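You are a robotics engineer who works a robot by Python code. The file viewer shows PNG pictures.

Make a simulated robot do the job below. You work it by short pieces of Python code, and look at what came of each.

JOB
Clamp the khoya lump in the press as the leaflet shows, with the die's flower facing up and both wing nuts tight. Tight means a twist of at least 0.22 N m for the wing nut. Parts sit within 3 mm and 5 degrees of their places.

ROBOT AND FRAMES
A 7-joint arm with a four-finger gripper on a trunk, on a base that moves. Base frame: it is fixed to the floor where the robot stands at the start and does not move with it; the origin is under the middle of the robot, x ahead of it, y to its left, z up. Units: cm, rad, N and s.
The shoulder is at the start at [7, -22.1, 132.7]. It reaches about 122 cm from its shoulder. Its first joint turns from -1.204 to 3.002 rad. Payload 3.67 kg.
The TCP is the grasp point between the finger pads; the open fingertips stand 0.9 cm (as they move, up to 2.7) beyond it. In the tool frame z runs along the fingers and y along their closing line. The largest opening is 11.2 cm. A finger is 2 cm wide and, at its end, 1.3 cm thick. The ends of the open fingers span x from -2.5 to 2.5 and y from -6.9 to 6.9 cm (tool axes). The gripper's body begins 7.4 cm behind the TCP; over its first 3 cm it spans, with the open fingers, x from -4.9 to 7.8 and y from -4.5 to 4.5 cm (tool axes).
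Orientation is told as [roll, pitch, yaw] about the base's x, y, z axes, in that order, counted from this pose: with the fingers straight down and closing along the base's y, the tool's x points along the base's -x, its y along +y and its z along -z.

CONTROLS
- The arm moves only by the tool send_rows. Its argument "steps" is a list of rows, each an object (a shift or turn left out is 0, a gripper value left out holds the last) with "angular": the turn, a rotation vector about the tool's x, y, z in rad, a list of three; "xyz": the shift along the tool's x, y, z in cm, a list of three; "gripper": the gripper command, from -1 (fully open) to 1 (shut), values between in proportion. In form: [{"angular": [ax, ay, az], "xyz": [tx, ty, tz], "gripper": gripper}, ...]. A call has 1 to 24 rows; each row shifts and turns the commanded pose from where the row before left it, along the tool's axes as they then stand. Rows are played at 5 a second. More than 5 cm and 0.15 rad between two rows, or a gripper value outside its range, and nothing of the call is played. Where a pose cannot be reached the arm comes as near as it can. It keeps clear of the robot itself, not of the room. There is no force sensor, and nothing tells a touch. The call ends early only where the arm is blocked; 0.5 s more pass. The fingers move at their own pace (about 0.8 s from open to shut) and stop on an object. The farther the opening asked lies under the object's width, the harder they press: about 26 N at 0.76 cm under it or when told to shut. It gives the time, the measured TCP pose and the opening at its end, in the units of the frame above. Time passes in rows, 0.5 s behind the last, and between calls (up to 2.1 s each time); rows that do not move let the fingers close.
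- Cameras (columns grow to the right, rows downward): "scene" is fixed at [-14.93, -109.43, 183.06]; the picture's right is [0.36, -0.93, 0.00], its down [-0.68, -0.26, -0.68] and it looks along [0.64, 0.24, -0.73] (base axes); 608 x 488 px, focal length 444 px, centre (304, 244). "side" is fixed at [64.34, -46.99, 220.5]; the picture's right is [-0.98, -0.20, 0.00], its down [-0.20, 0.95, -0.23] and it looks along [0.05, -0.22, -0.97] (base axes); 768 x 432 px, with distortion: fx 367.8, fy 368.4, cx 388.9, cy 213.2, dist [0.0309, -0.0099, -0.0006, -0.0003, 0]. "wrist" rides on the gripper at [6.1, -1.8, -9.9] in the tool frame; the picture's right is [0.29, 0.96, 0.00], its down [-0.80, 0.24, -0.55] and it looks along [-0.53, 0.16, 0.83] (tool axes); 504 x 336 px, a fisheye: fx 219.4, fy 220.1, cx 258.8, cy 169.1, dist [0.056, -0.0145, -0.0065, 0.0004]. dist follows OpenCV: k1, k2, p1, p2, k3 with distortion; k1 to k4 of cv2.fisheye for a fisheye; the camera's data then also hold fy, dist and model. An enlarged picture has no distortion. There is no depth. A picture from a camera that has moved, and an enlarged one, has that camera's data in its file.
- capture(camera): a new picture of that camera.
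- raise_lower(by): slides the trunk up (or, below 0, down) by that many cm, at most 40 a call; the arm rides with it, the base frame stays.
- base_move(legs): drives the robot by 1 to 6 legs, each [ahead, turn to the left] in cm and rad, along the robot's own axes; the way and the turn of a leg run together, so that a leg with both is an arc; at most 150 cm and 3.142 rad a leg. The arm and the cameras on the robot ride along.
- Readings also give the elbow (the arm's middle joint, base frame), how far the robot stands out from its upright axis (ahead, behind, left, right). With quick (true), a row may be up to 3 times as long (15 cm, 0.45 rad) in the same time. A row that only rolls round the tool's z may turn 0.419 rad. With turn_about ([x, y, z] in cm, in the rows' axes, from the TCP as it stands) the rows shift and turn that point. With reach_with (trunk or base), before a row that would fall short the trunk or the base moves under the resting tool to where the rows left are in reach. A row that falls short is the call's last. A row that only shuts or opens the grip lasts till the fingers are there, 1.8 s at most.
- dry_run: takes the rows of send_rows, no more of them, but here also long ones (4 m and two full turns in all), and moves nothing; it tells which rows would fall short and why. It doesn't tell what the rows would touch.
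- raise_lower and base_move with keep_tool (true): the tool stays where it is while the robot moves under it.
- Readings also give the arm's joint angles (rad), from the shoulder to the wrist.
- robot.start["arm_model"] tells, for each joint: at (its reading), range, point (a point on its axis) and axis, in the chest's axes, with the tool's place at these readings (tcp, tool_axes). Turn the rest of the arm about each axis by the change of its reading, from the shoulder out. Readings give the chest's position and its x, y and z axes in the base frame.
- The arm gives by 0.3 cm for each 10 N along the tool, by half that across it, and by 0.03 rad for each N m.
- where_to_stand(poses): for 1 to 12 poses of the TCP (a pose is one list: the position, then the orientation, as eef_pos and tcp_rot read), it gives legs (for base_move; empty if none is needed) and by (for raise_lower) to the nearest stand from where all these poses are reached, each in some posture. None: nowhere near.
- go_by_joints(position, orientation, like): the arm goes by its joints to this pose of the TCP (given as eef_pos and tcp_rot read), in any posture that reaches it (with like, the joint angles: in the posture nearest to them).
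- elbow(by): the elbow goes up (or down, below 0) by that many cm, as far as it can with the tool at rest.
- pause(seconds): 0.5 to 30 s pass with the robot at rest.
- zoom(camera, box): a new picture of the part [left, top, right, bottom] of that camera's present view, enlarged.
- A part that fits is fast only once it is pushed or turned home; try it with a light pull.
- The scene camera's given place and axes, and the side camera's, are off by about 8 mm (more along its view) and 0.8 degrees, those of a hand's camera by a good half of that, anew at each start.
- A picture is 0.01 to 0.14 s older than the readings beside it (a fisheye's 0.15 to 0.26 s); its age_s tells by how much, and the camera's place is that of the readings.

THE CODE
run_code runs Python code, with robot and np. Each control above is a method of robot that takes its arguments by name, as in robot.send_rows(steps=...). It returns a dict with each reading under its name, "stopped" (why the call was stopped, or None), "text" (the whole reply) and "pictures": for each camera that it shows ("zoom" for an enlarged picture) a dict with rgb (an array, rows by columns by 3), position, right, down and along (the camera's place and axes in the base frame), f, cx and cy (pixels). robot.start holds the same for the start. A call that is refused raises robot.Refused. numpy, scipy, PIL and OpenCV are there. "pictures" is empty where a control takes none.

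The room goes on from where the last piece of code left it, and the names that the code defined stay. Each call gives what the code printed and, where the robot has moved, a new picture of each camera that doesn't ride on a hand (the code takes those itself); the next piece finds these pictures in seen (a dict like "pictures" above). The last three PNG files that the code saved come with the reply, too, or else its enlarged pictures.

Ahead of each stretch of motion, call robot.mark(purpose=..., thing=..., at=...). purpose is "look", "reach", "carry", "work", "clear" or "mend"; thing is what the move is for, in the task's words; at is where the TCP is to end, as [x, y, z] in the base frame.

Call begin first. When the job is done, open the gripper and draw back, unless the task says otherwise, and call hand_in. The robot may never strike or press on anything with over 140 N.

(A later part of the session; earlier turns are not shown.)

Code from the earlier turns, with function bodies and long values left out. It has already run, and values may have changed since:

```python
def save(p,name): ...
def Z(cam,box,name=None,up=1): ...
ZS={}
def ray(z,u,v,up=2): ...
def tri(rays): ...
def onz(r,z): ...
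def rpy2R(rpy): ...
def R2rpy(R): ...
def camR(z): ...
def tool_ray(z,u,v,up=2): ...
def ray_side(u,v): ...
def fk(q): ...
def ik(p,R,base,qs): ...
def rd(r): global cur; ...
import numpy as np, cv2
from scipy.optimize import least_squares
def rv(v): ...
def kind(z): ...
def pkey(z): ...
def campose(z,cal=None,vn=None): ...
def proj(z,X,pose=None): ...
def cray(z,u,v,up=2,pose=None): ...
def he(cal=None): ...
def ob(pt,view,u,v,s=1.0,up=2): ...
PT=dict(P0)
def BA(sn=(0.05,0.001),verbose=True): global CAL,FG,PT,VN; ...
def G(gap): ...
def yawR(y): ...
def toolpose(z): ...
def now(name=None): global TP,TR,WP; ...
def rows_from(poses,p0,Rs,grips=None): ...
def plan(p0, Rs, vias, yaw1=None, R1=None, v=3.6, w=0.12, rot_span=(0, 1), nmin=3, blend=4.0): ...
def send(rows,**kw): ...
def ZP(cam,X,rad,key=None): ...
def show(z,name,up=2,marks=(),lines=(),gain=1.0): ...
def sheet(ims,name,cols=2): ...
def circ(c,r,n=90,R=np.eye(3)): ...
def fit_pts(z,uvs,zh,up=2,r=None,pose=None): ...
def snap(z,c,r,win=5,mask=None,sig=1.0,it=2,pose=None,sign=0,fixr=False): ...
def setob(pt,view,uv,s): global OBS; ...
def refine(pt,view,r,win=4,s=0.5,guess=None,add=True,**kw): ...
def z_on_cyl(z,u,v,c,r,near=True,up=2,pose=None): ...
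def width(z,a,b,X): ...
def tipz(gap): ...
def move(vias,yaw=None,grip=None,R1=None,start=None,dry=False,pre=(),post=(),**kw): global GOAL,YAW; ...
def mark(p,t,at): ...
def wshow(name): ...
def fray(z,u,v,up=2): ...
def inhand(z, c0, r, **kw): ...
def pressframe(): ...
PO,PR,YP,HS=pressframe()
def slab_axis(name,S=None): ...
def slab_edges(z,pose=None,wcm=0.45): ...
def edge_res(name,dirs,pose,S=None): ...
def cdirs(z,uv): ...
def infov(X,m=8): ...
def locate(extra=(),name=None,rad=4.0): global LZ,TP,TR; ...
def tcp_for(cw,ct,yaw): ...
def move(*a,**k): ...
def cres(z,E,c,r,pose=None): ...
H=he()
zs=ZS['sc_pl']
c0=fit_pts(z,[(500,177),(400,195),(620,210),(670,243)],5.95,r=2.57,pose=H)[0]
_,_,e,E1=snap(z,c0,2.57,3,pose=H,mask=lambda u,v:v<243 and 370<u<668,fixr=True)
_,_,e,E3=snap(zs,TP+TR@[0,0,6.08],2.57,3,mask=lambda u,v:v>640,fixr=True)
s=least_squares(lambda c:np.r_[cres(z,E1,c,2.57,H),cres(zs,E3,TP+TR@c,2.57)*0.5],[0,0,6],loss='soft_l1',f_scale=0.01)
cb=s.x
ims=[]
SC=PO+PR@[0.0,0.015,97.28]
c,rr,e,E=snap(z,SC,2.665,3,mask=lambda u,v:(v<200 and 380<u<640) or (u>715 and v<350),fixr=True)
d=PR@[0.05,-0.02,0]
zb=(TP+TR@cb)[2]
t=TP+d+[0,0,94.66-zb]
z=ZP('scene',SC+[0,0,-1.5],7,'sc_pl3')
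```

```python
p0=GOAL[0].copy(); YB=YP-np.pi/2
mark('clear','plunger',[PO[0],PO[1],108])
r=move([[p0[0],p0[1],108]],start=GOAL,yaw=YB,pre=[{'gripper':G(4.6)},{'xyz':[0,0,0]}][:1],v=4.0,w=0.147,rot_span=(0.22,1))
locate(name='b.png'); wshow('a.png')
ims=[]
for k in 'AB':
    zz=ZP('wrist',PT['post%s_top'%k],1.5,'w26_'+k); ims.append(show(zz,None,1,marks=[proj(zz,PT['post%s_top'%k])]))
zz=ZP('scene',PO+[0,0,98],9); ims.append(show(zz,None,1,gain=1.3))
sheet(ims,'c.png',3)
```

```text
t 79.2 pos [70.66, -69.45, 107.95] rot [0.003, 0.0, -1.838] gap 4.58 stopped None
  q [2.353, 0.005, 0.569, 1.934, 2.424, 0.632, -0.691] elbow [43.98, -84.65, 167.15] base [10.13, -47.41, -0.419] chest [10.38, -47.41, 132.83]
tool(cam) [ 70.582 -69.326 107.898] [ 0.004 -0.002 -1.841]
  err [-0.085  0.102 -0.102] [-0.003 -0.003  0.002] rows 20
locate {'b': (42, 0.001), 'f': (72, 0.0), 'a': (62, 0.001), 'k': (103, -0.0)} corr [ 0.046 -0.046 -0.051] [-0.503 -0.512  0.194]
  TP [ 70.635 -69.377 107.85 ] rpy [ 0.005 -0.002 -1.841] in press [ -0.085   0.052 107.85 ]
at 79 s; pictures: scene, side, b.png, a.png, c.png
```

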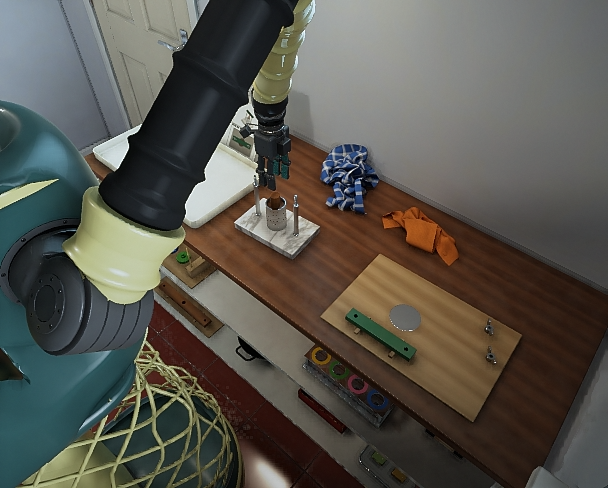

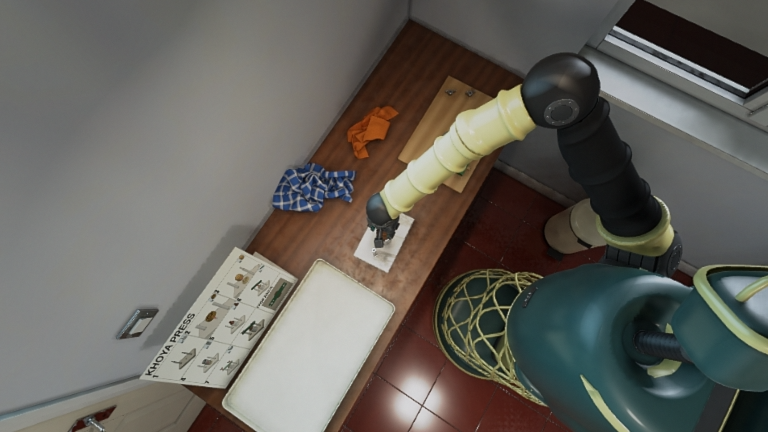

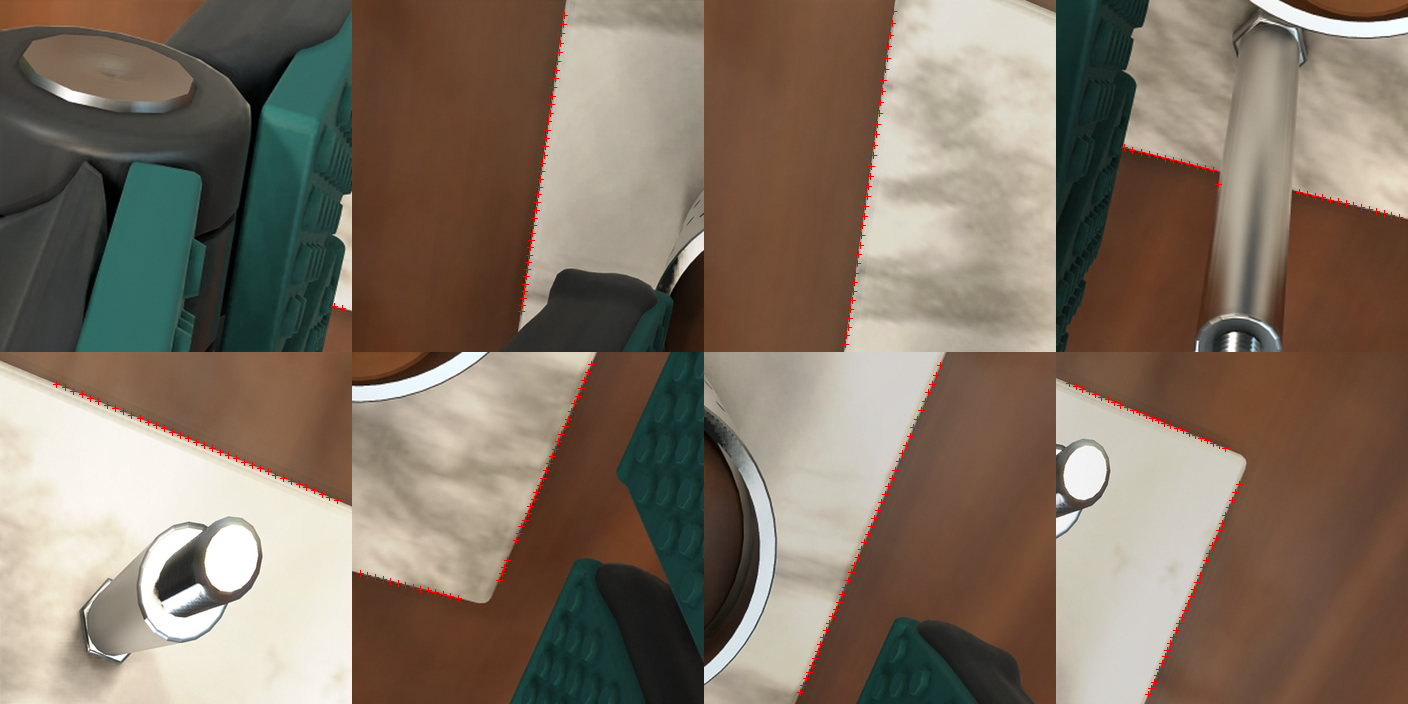

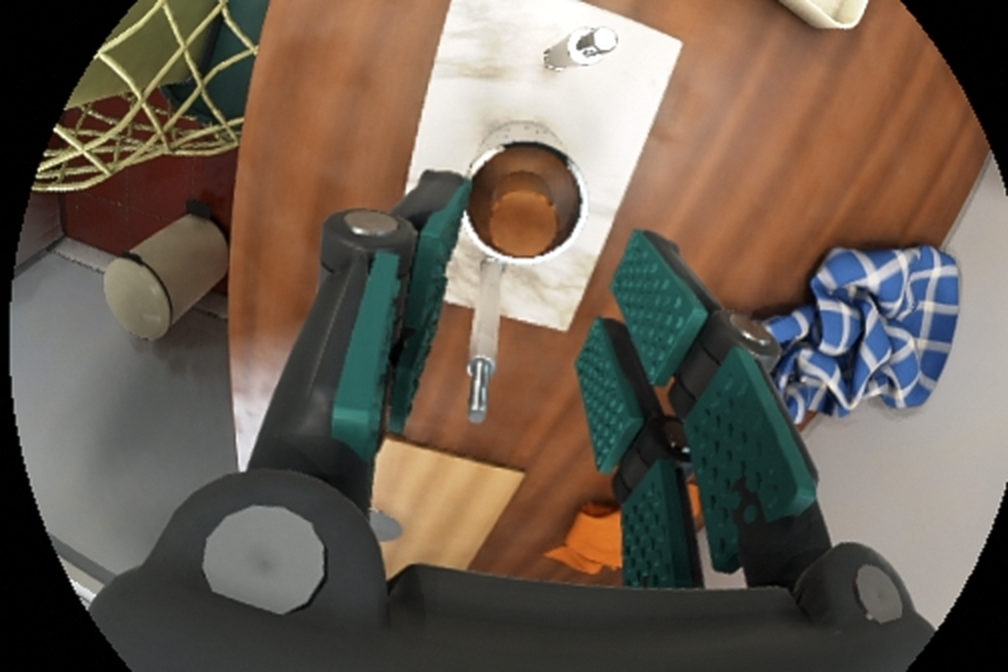

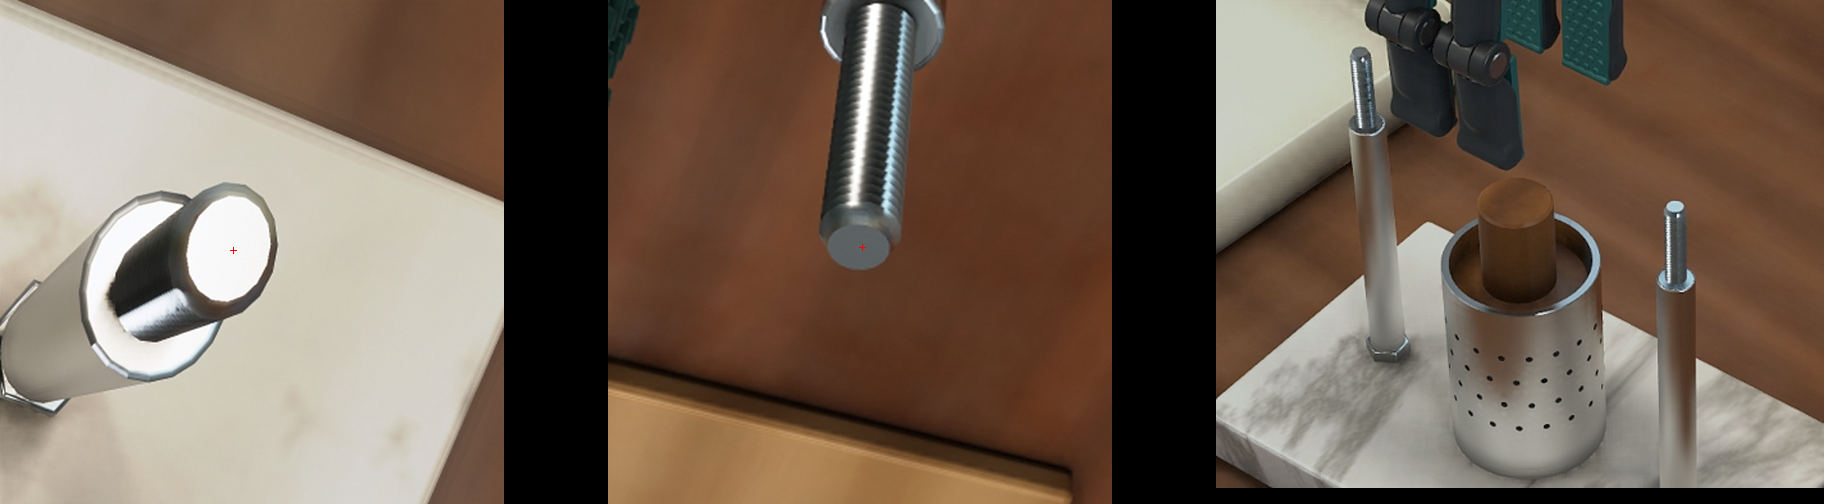

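```python
ST={}
for k in 'AB':
    z=ZS['w26_'+k]; c,rr,e,E=snap(z,PT['post%s_top'%k],0.294,4,sign=-1 if k=='A' else 0); ST[k]=c; print(k,PR.T@(c-PO),rr,e)
z=ZP('wrist',PO+[0,0,100.3],2,'w26_pl'); c,rr,e,E=snap(z,PO+PR@[-0.07,0.06,100.3],1.3,6); print('knob',PR.T@(c-PO),rr,e); show(z,'c.png',lines=[E])
BC=(PT['holeA']+PT['holeB'])/2; dB=PT['holeA']-PT['holeB']; YBAR=float(np.arctan2(-dB[1],-dB[0])); print(BC,YBAR)
tgt=[BC[0],BC[1],93.6]
mark('reach','bar',tgt)
r=move([[64.5,-77,109.3],[BC[0]+1.5,BC[1]+2.3,101],tgt],yaw=YBAR,grip=lambda t:G(4.6) if t<0.25 else G(5.4),v=4.6,blend=6,start=(TP,GOAL[1]))
wshow('a.png')
ims=[]
for k in ['holeA','holeB']:
    ZP('wrist',PT[k],1.6,'w27_'+k); ims.append(show(ZS['w27_'+k],None,1.5,lines=[proj(ZS['w27_'+k],circ(PT[k],0.5))],gain=1.3))
sheet(ims,'b.png')
```

```text
A [ -0.039   7.169 103.684] 0.29753665128273954 0.0016014960359329762
B [ -0.042  -7.179 103.685] 0.29475918297320847 0.0025389864786038033
knob [ -0.101   0.039 100.3  ] 1.3203707233178907 0.012483366879185625
[  44.875 -107.331   89.483] -1.9063589185900573
t 82.9 pos [45.11, -107.39, 93.73] rot [-0.003, -0.001, -1.902] gap 5.39 stopped None
  q [2.334, 0.499, -0.103, 2.124, 2.016, 0.288, -0.991] elbow [29.73, -107.86, 161.3] base [10.13, -47.41, -0.419] chest [10.36, -47.38, 132.67]
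tool(cam) [  45.158 -107.463   93.863] [-0.001 -0.003 -1.904]
  err [ 0.283 -0.132  0.263] [-0.002  0.002  0.003] rows 17
at 83 s; pictures: scene, side, c.png, a.png, b.png
```

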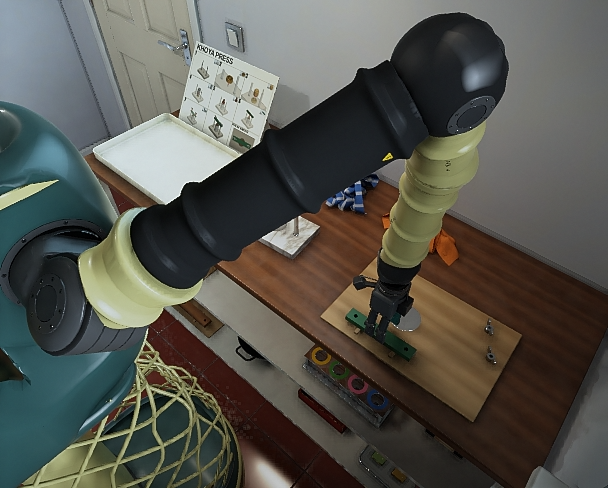

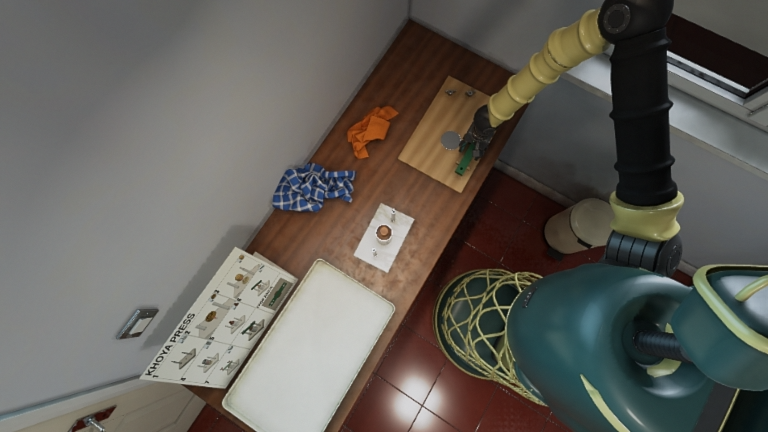

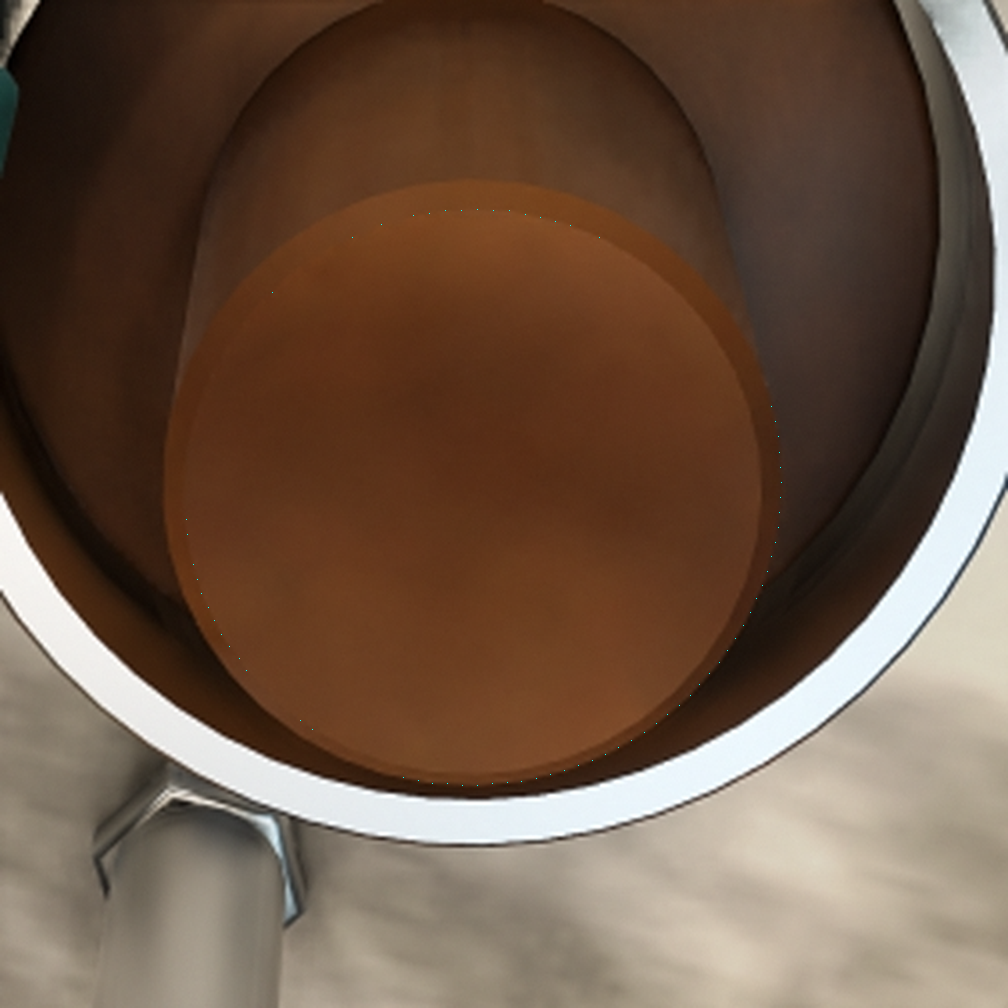

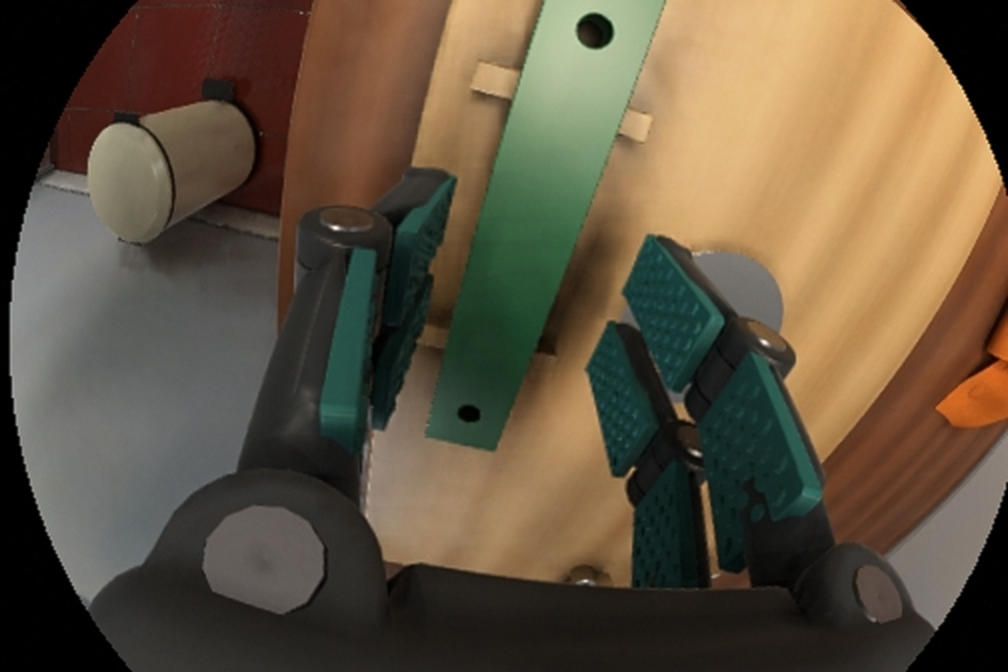

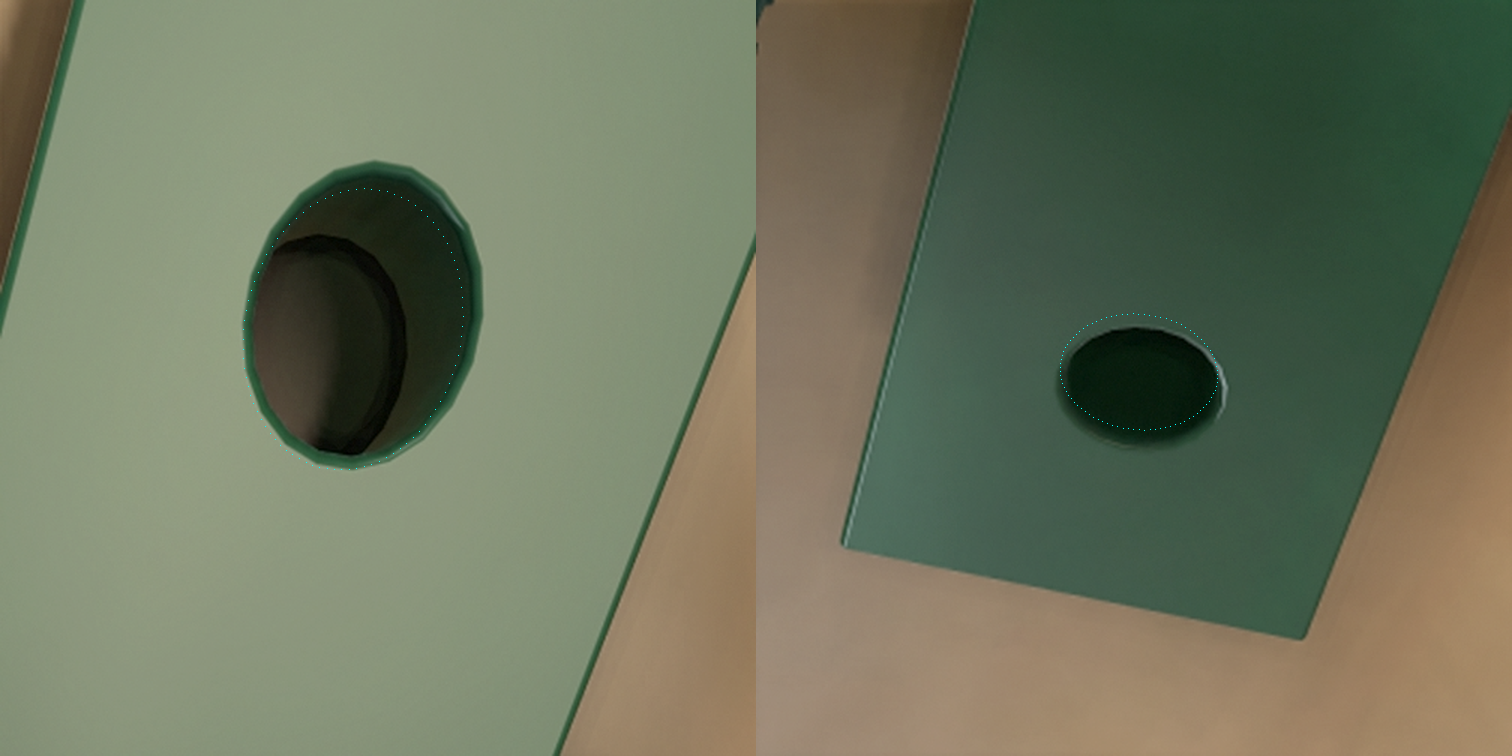

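```python
def two_holes(cA,cB,o):
    k=14.35/np.linalg.norm(cA-cB); return o+(cA-o)*k,o+(cB-o)*k
zA,zB=ZS['w27_holeA'],ZS['w27_holeB']; zz=PT['holeA'][2]
cA,rA,e=fit_pts(zA,[(375,160),(243,330),(483,290),(352,470)],zz,up=1.5); cA,rA,e,E=snap(zA,cA,rA,2.5); print(cA,rA,e)
cB,rB,e=fit_pts(zB,[(1140-756,320),(1057-756,385),(1228-756,390),(1145-756,449)],zz,up=1.5); print(cB,rB,e)
hA,hB=two_holes(cA,cB,campose(zA)[1]); BC=(hA+hB)/2; dB=hA-hB; YBAR=float(np.arctan2(-dB[1],-dB[0])); print(BC,YBAR)
tgt=[BC[0],BC[1],BC[2]+1.38]
mark('reach','bar',tgt)
r=move([tgt],yaw=YBAR,v=1.3,post=[{'xyz':[0,0,0]}])
wshow('a.png')
print('bar centre in tool',TR.T@(BC-TP))
z=ZP('wrist',hB,2.2,'w28_B'); show(z,'b.png',lines=[proj(z,circ(hB,0.54))],gain=1.3)
```

```text
[  47.284 -100.501   89.482] 0.5432482851980431 0.002110933099339974
[  42.519 -114.227   89.482] 0.5526272105623932 0.006828051583276902
[  44.904 -107.295   89.646] -1.9049710694358035
t 84.1 pos [44.77, -107.18, 91.01] rot [-0.003, -0.001, -1.904] gap 5.39 stopped None
  q [2.269, 0.461, -0.115, 2.112, 1.979, 0.216, -0.937] elbow [32.74, -107.4, 159.6] base [10.13, -47.41, -0.419] chest [10.34, -47.41, 132.67]
tool(cam) [  44.737 -107.119   90.911] [-0.001 -0.002 -1.905]
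  err [-0.166  0.176 -0.115] [-0.002  0.002 -0.   ] rows 5
bar centre in tool [-0.109  0.217  1.265]
at 84 s; pictures: scene, side, a.png, b.png
```

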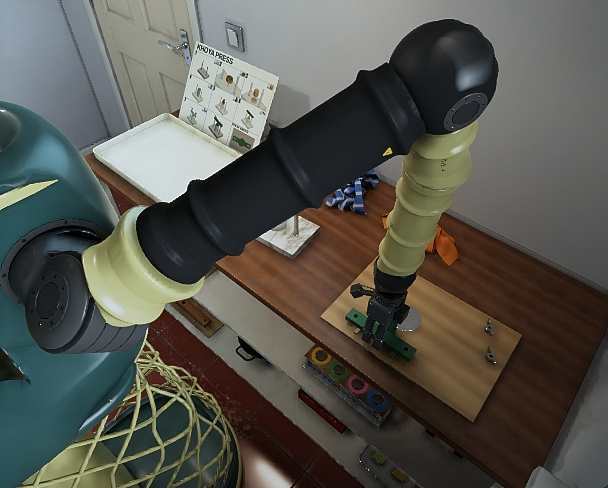

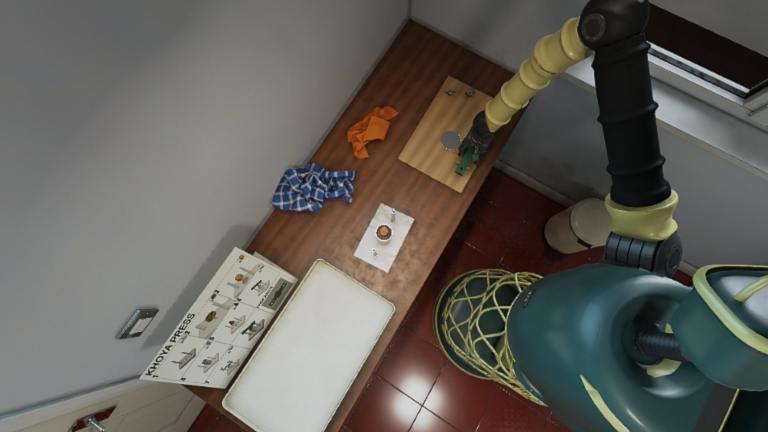

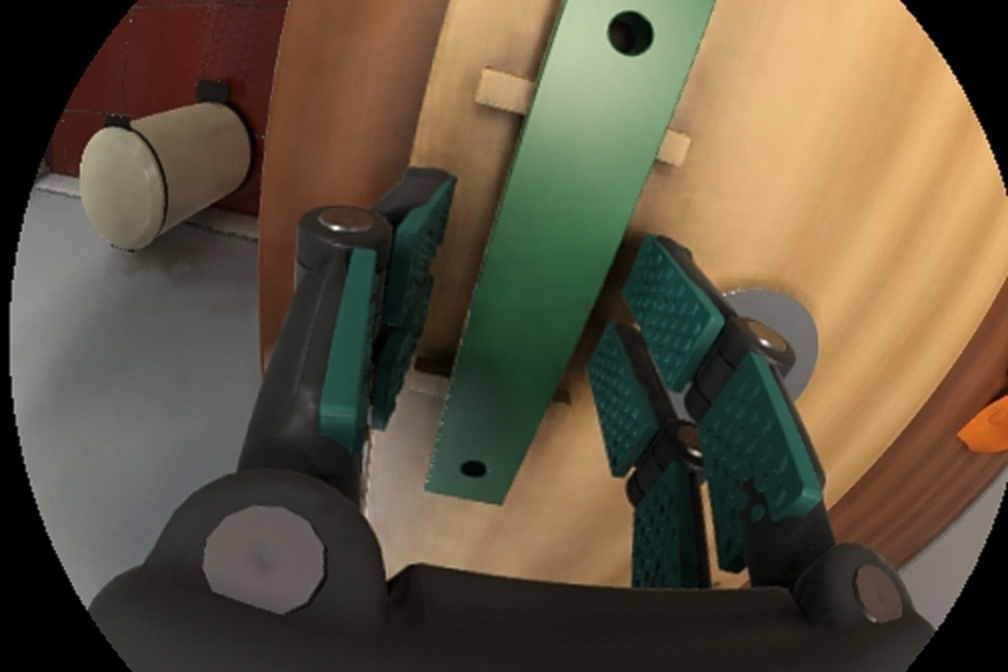

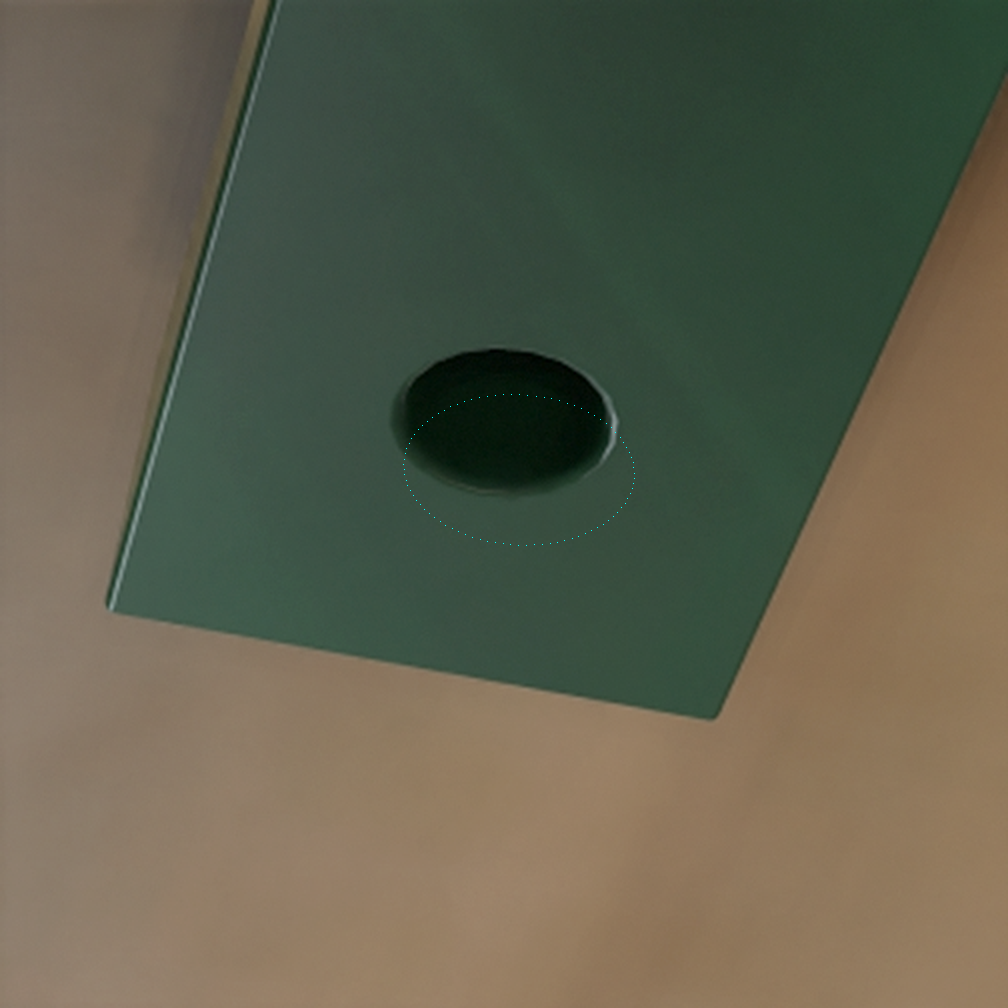

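```python
mark('reach','bar',TP)
r=send([{'gripper':G(2.2)}])
if 2.8<r['finger_gap']<3.4:
    t=PO+PR@[-0.02,0,107.35]
    mark('carry','bar',t)
    r=move([[TP[0],TP[1],98],[61,-87,110.3],[t[0],t[1],110.3],t],yaw=YB,v=4.3,blend=5,rot_span=(0.1,0.75),start=(TP,GOAL[1]))
    locate(); wshow('a.png')
    ims=[]
    for k,sx in [('A',1),('B',-1)]:
        X=TP+TR@[sx*7.175,0,1.42]; zz=ZP('wrist',X,1.5,'w29_'+k); ims.append(show(zz,None,1.5,lines=[proj(zz,circ([sx*7.175,0,1.42],0.54),he())],gain=1.3))
    sheet(ims,'b.png')
    z=ZP('scene',PO+[0,0,103.5],9,'sc_bar'); show(z,'c.png',gain=1.3)
```

```text
t 84.7 pos [44.79, -107.19, 90.98] rot [-0.003, 0.001, -1.904] gap 3.21 stopped None
  q [2.269, 0.463, -0.119, 2.114, 1.977, 0.215, -0.937] elbow [32.81, -107.08, 159.61] base [10.13, -47.41, -0.419] chest [10.37, -47.41, 132.67]
t 88.9 pos [70.83, -69.46, 107.33] rot [-0.001, 0.001, -1.843] gap 3.21 stopped None
  q [2.344, 0.0, 0.562, 1.927, 2.433, 0.625, -0.695] elbow [44.59, -84.79, 166.59] base [10.13, -47.41, -0.419] chest [10.4, -47.4, 132.7]
tool(cam) [ 70.769 -69.297 107.232] [-0.003  0.001 -1.847]
  err [ 0.087  0.148 -0.118] [ 0.001  0.003 -0.004] rows 19
locate {'f': (81, 0.001), 'a': (8, 0.001)} corr [-0.014 -0.093 -0.021] [-1.408  0.198  0.324]
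  TP [ 70.756 -69.404 107.219] rpy [-0.003 -0.001 -1.847] in press [  0.039   0.059 107.219]
at 89 s; pictures: scene, side, a.png, b.png, c.png
```

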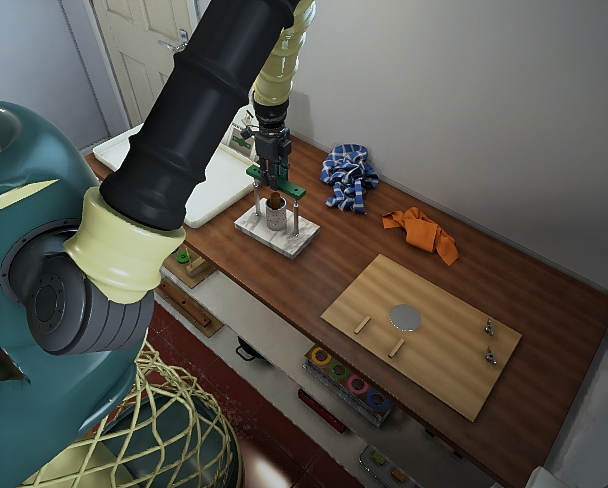

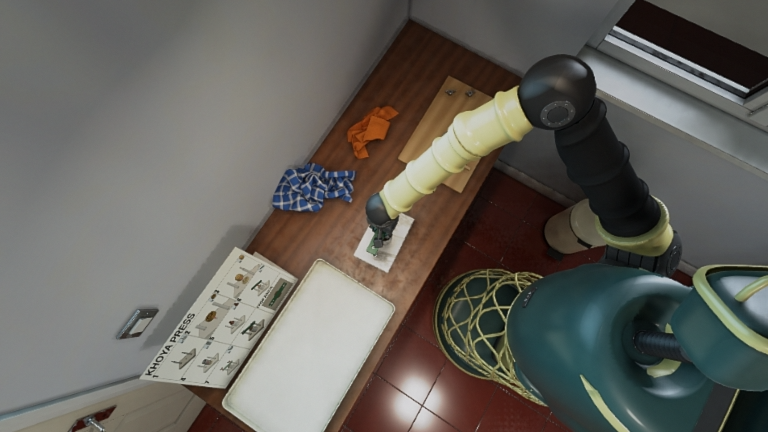

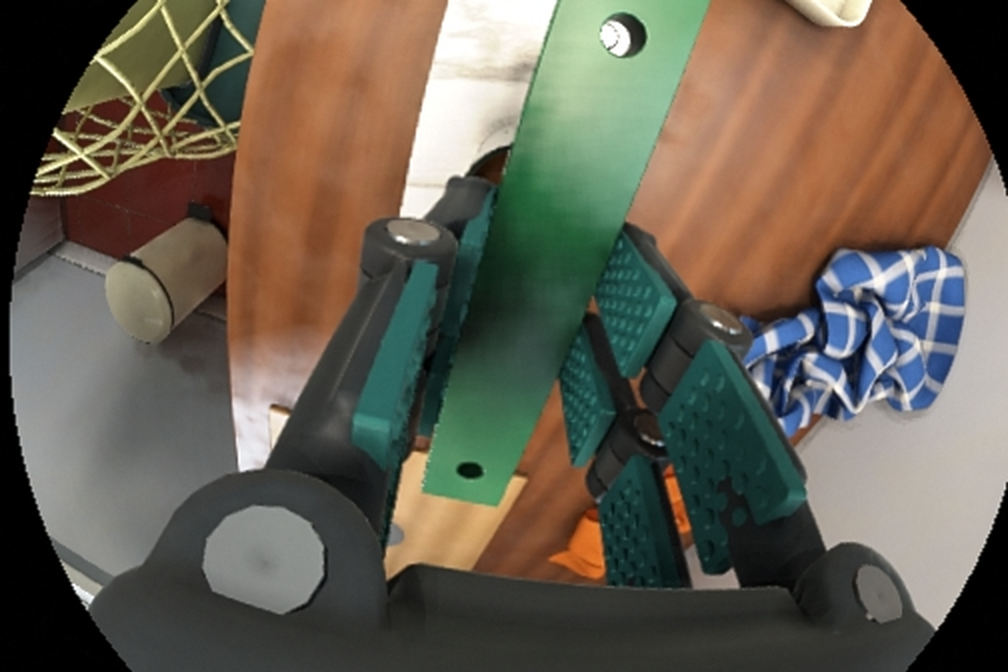

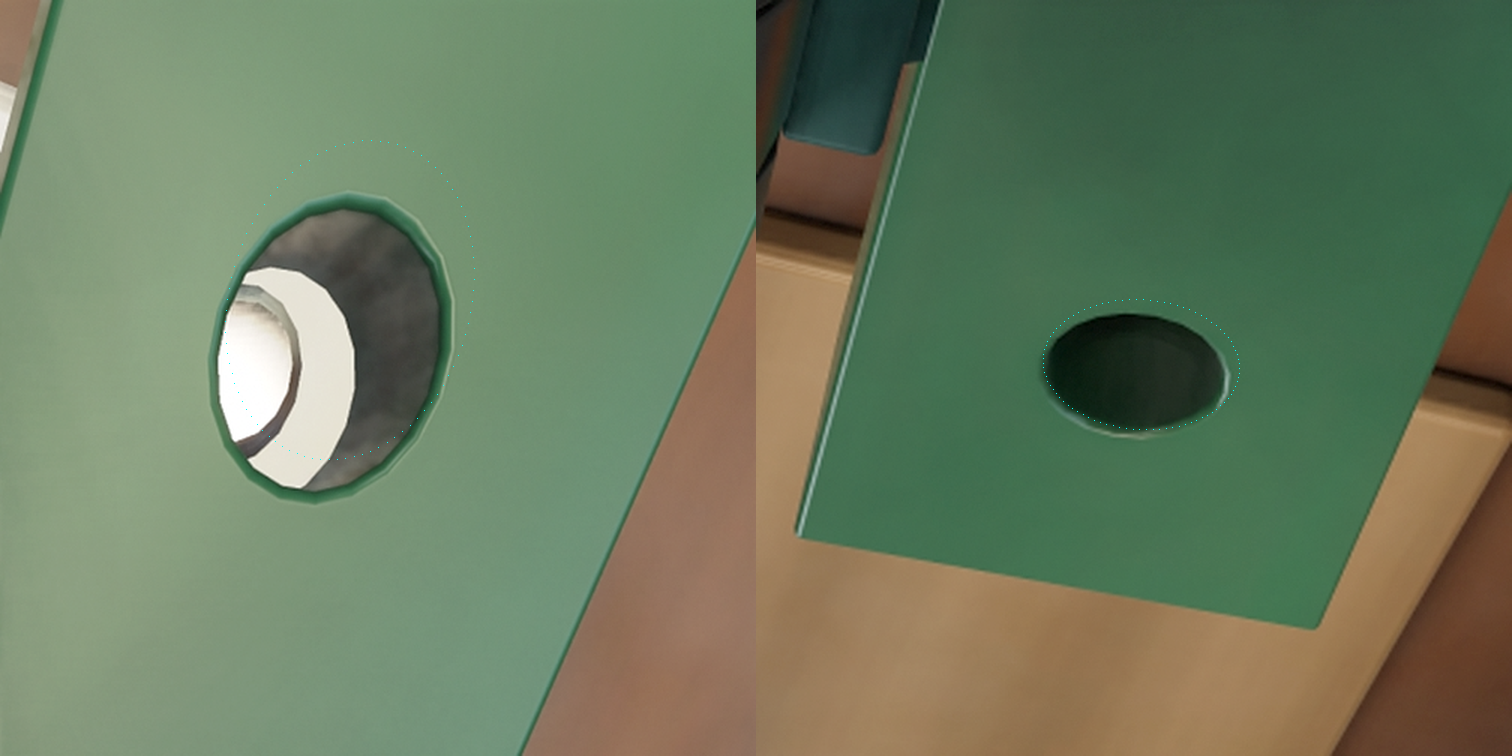

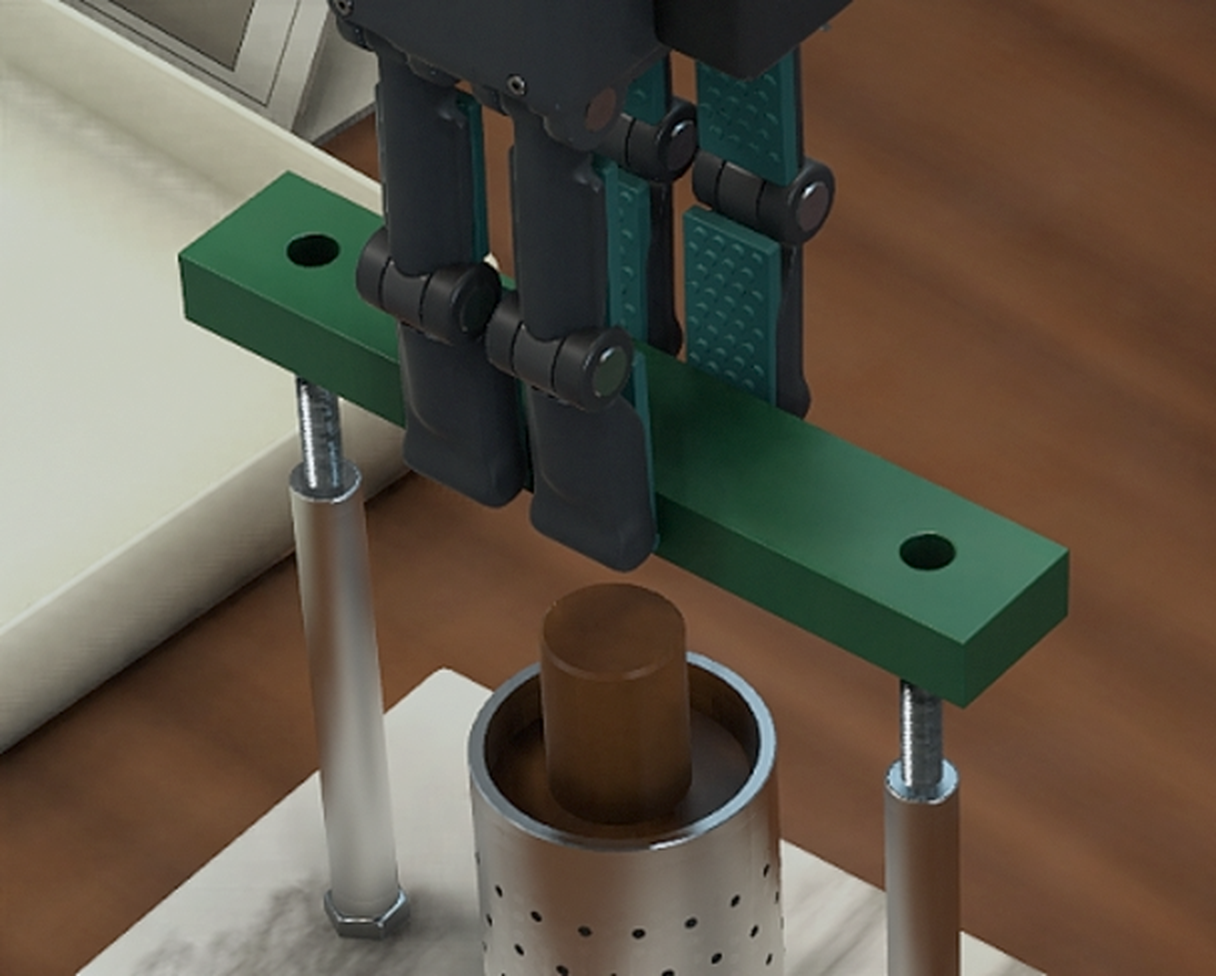

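```python
H=he(); zA,zB=ZS['w29_A'],ZS['w29_B']
cA,rA,e=fit_pts(zA,[(350,191),(209,365),(455,320),(315,505)],1.5,up=1.5,pose=H); cA,rA,e,E=snap(zA,cA,rA,2.5,pose=H); print(cA,rA,e)
cB,rB,e=fit_pts(zB,[(1130-756,310),(1040-756,372),(1232-756,380),(1138-756,438)],1.5,up=1.5,pose=H); print(cB,rB,e)
tA,tB=two_holes(cA,cB,H[1]); print('holes in tool',tA,tB)
def barcheck(tag,pts=None):
    global TP,TR
    z=ZP('wrist',TP+TR@tA,1.5,tag+'_A')
    c,rr,e,E=snap(z,ST['A'],0.295,6 if pts is None else 2,fixr=True,sign=-1,mask=lambda u,v:np.linalg.norm(onz(cray(z,u,v,2,H),tA[2])-tA)<0.44)
    return z,c,e,E
c,rr,e=fit_pts(zA,[(240,301),(270,310),(290,345),(293,385),(275,420),(240,443)],103.685,up=1.5,r=0.295); print('stud A seen',PR.T@(c-PO),e)
off=ST['A']-c; print('offset',PR.T@off)
for t_,k in((tA,'A'),(tB,'B')): print(k,'hole bottom in press',PR.T@(TP+off+TR@(t_+[0,0,1.5])-PO),'stud',PR.T@(ST[k]-PO))
zs=ZS['sc_bar']
for k,uv,t_ in(('A',(313,250),tA),('B',(927,551),tB)):
    zt=(TP+TR@t_)[2]; c=onz(cray(zs,*uv),zt); c,rr,e,E=snap(zs,c,0.5,2.5,sign=1); print('scene',k,PR.T@(c-PO),rr,e)
for v in ['sc_sl3','sc_pl2']:
    c,rr,e,E=snap(ZS[v],PT['postB_top'],0.295,3,sign=-1); print('scene stud B',PR.T@(c-PO),rr,e)
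```

```text
[7.01  0.004 1.5  ] 0.5366489322471144 0.002808499154914548
[-7.357  0.004  1.5  ] 0.5357923754952805 0.0022482054319288357
holes in tool [7.008 0.001 1.488] [-7.342  0.002  1.488]
stud A seen [  0.013   7.179 103.685] 0.006613091506981768
offset [-0.052 -0.01  -0.001]
A hole bottom in press [  0.01    7.055 104.225] stud [ -0.039   7.169 103.684]
B hole bottom in press [ -0.049  -7.295 104.237] stud [ -0.042  -7.179 103.685]
scene A [  0.189   7.114 105.726] 0.49041559528392403 0.007376887493492163
scene B [  0.11   -7.286 105.738] 0.499475048160004 0.005957564453207151
scene stud B [  0.038  -7.164 103.685] 0.2956865980054841 0.003759649388003758
scene stud B [  0.023  -7.146 103.685] 0.29618840335547475 0.003926466552345585
at 89 s; pictures: none, as the robot has not moved
```

```python
d=PR@[-0.03,0.10,0]
t=TP+d; t[2]=103.17
R1=rpy2R([0,0,R2rpy(TR)[2]+0.004])
mark('carry','bar',t)
r=move([TP+d+[0,0,-0.25],t],R1=R1,v=0.6,blend=0.1,rot_span=(0,0.1))
locate(); wshow('a.png')
ims=[]
for k,t_ in [('A',tA),('B',tB)]:
    zz=ZP('wrist',TP+TR@t_+[0,0,0.8],1.9,'w30_'+k); ims.append(show(zz,None,1.5,lines=[proj(zz,circ(t_,0.54),he())],gain=1.3))
sheet(ims,'b.png')
z=ZP('scene',PO+[0,0,100.5],9,'sc_bar2'); show(z,'c.png',gain=1.3)
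```

```text
t 91.4 pos [70.74, -69.17, 103.48] rot [0.002, 0.004, -1.839] gap 3.21 stopped None
  q [2.297, -0.038, 0.529, 1.923, 2.41, 0.555, -0.677] elbow [46.56, -83.78, 164.78] base [10.13, -47.41, -0.419] chest [10.36, -47.38, 132.83]
tool(cam) [ 70.724 -69.212 103.456] [ 0.002  0.001 -1.841]
  err [-0.03   0.088  0.286] [ 0.001 -0.003  0.002] rows 12
locate {'f': (74, 0.0), 'k': (54, 0.0)} corr [-0.005  0.001 -0.029] [ 0.06   0.123 -0.339]
  TP [ 70.716 -69.21  103.426] rpy [ 0.002  0.002 -1.841] in press [ -0.052   0.235 103.426]
at 91 s; pictures: scene, side, a.png, b.png, c.png
```

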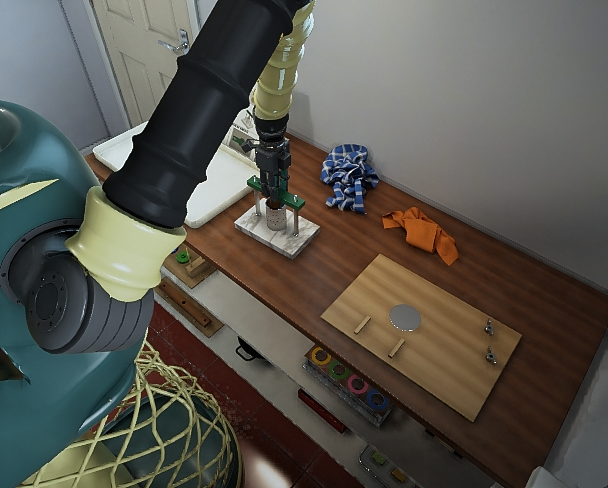

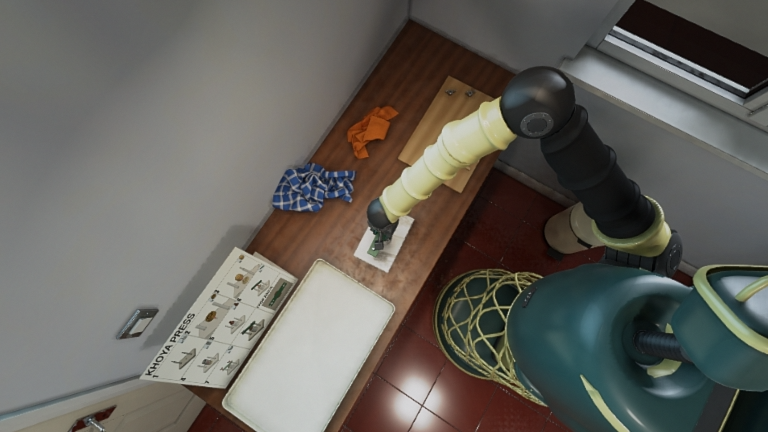

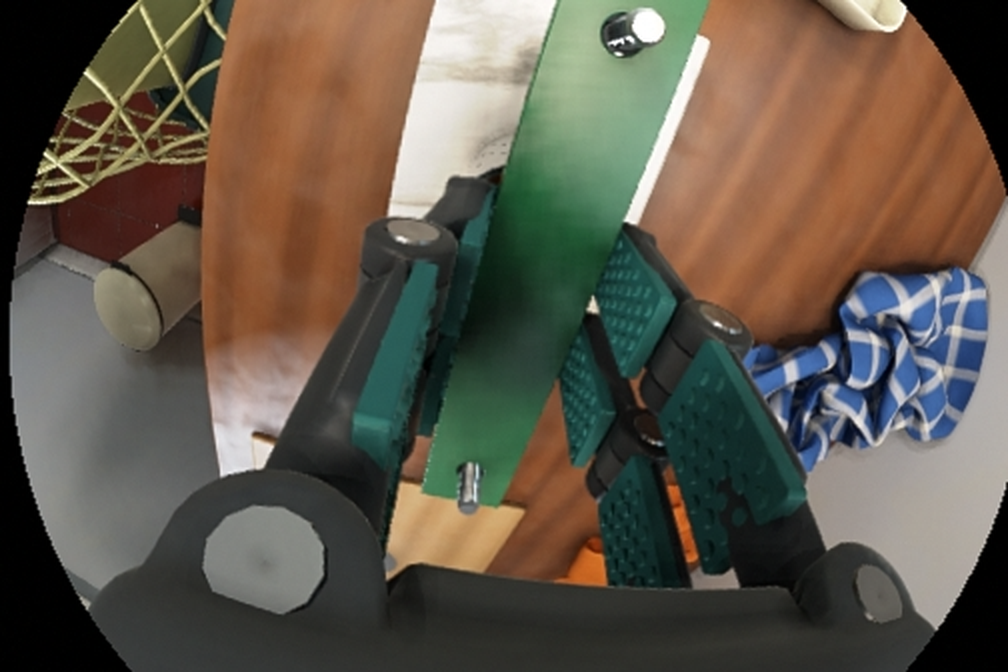

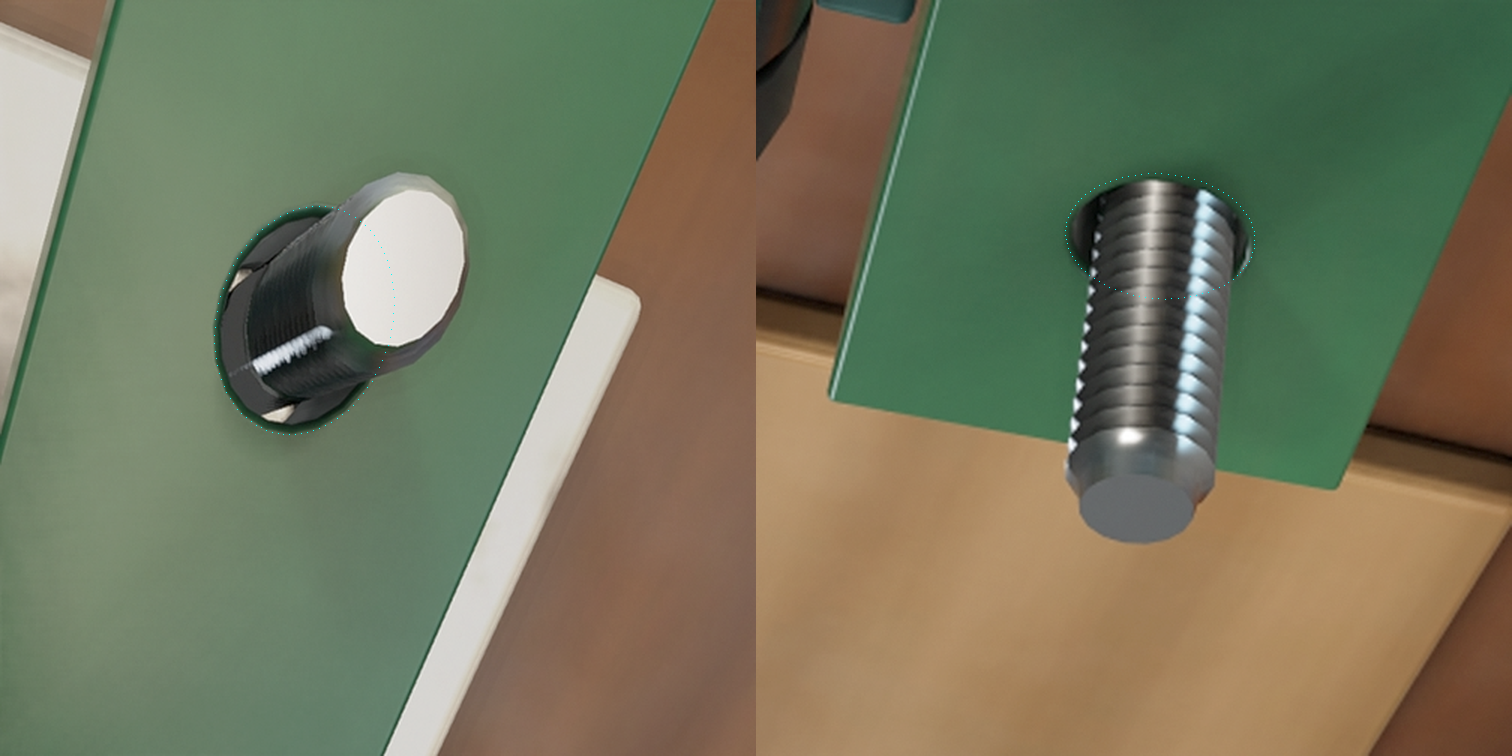

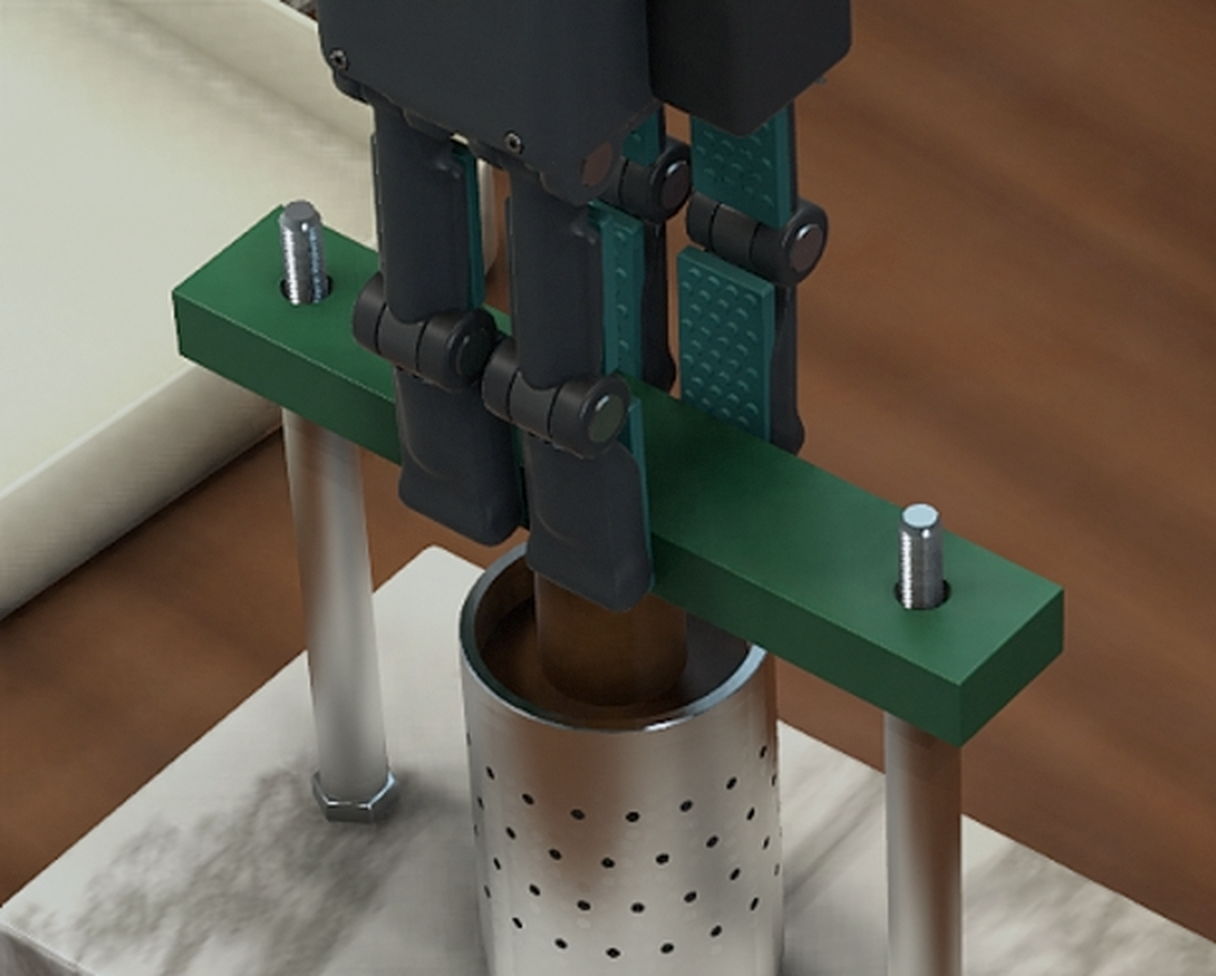

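```python
z=ZS['sc_bar2']
p=onz(cray(z,962,683),101.94); o,d=cray(z,961,747); tt=(p[:2]-o[:2])@d[:2]/(d[:2]@d[:2]); print('bar thick',p[2]-(o+tt*d)[2])
ims=[show(ZS[k],None,2,gain=1.3) for k in ['w21_nut1','w21_nut2']]; sheet(ims,'a.png')
ims=[show(ZS[k],None,2,gain=1.3) for k in ['w4_nut1','w3_nut1']]; sheet(ims,'b.png')
```

```text
bar thick 1.5504600047452186
at 91 s; pictures: none, as the robot has not moved
```

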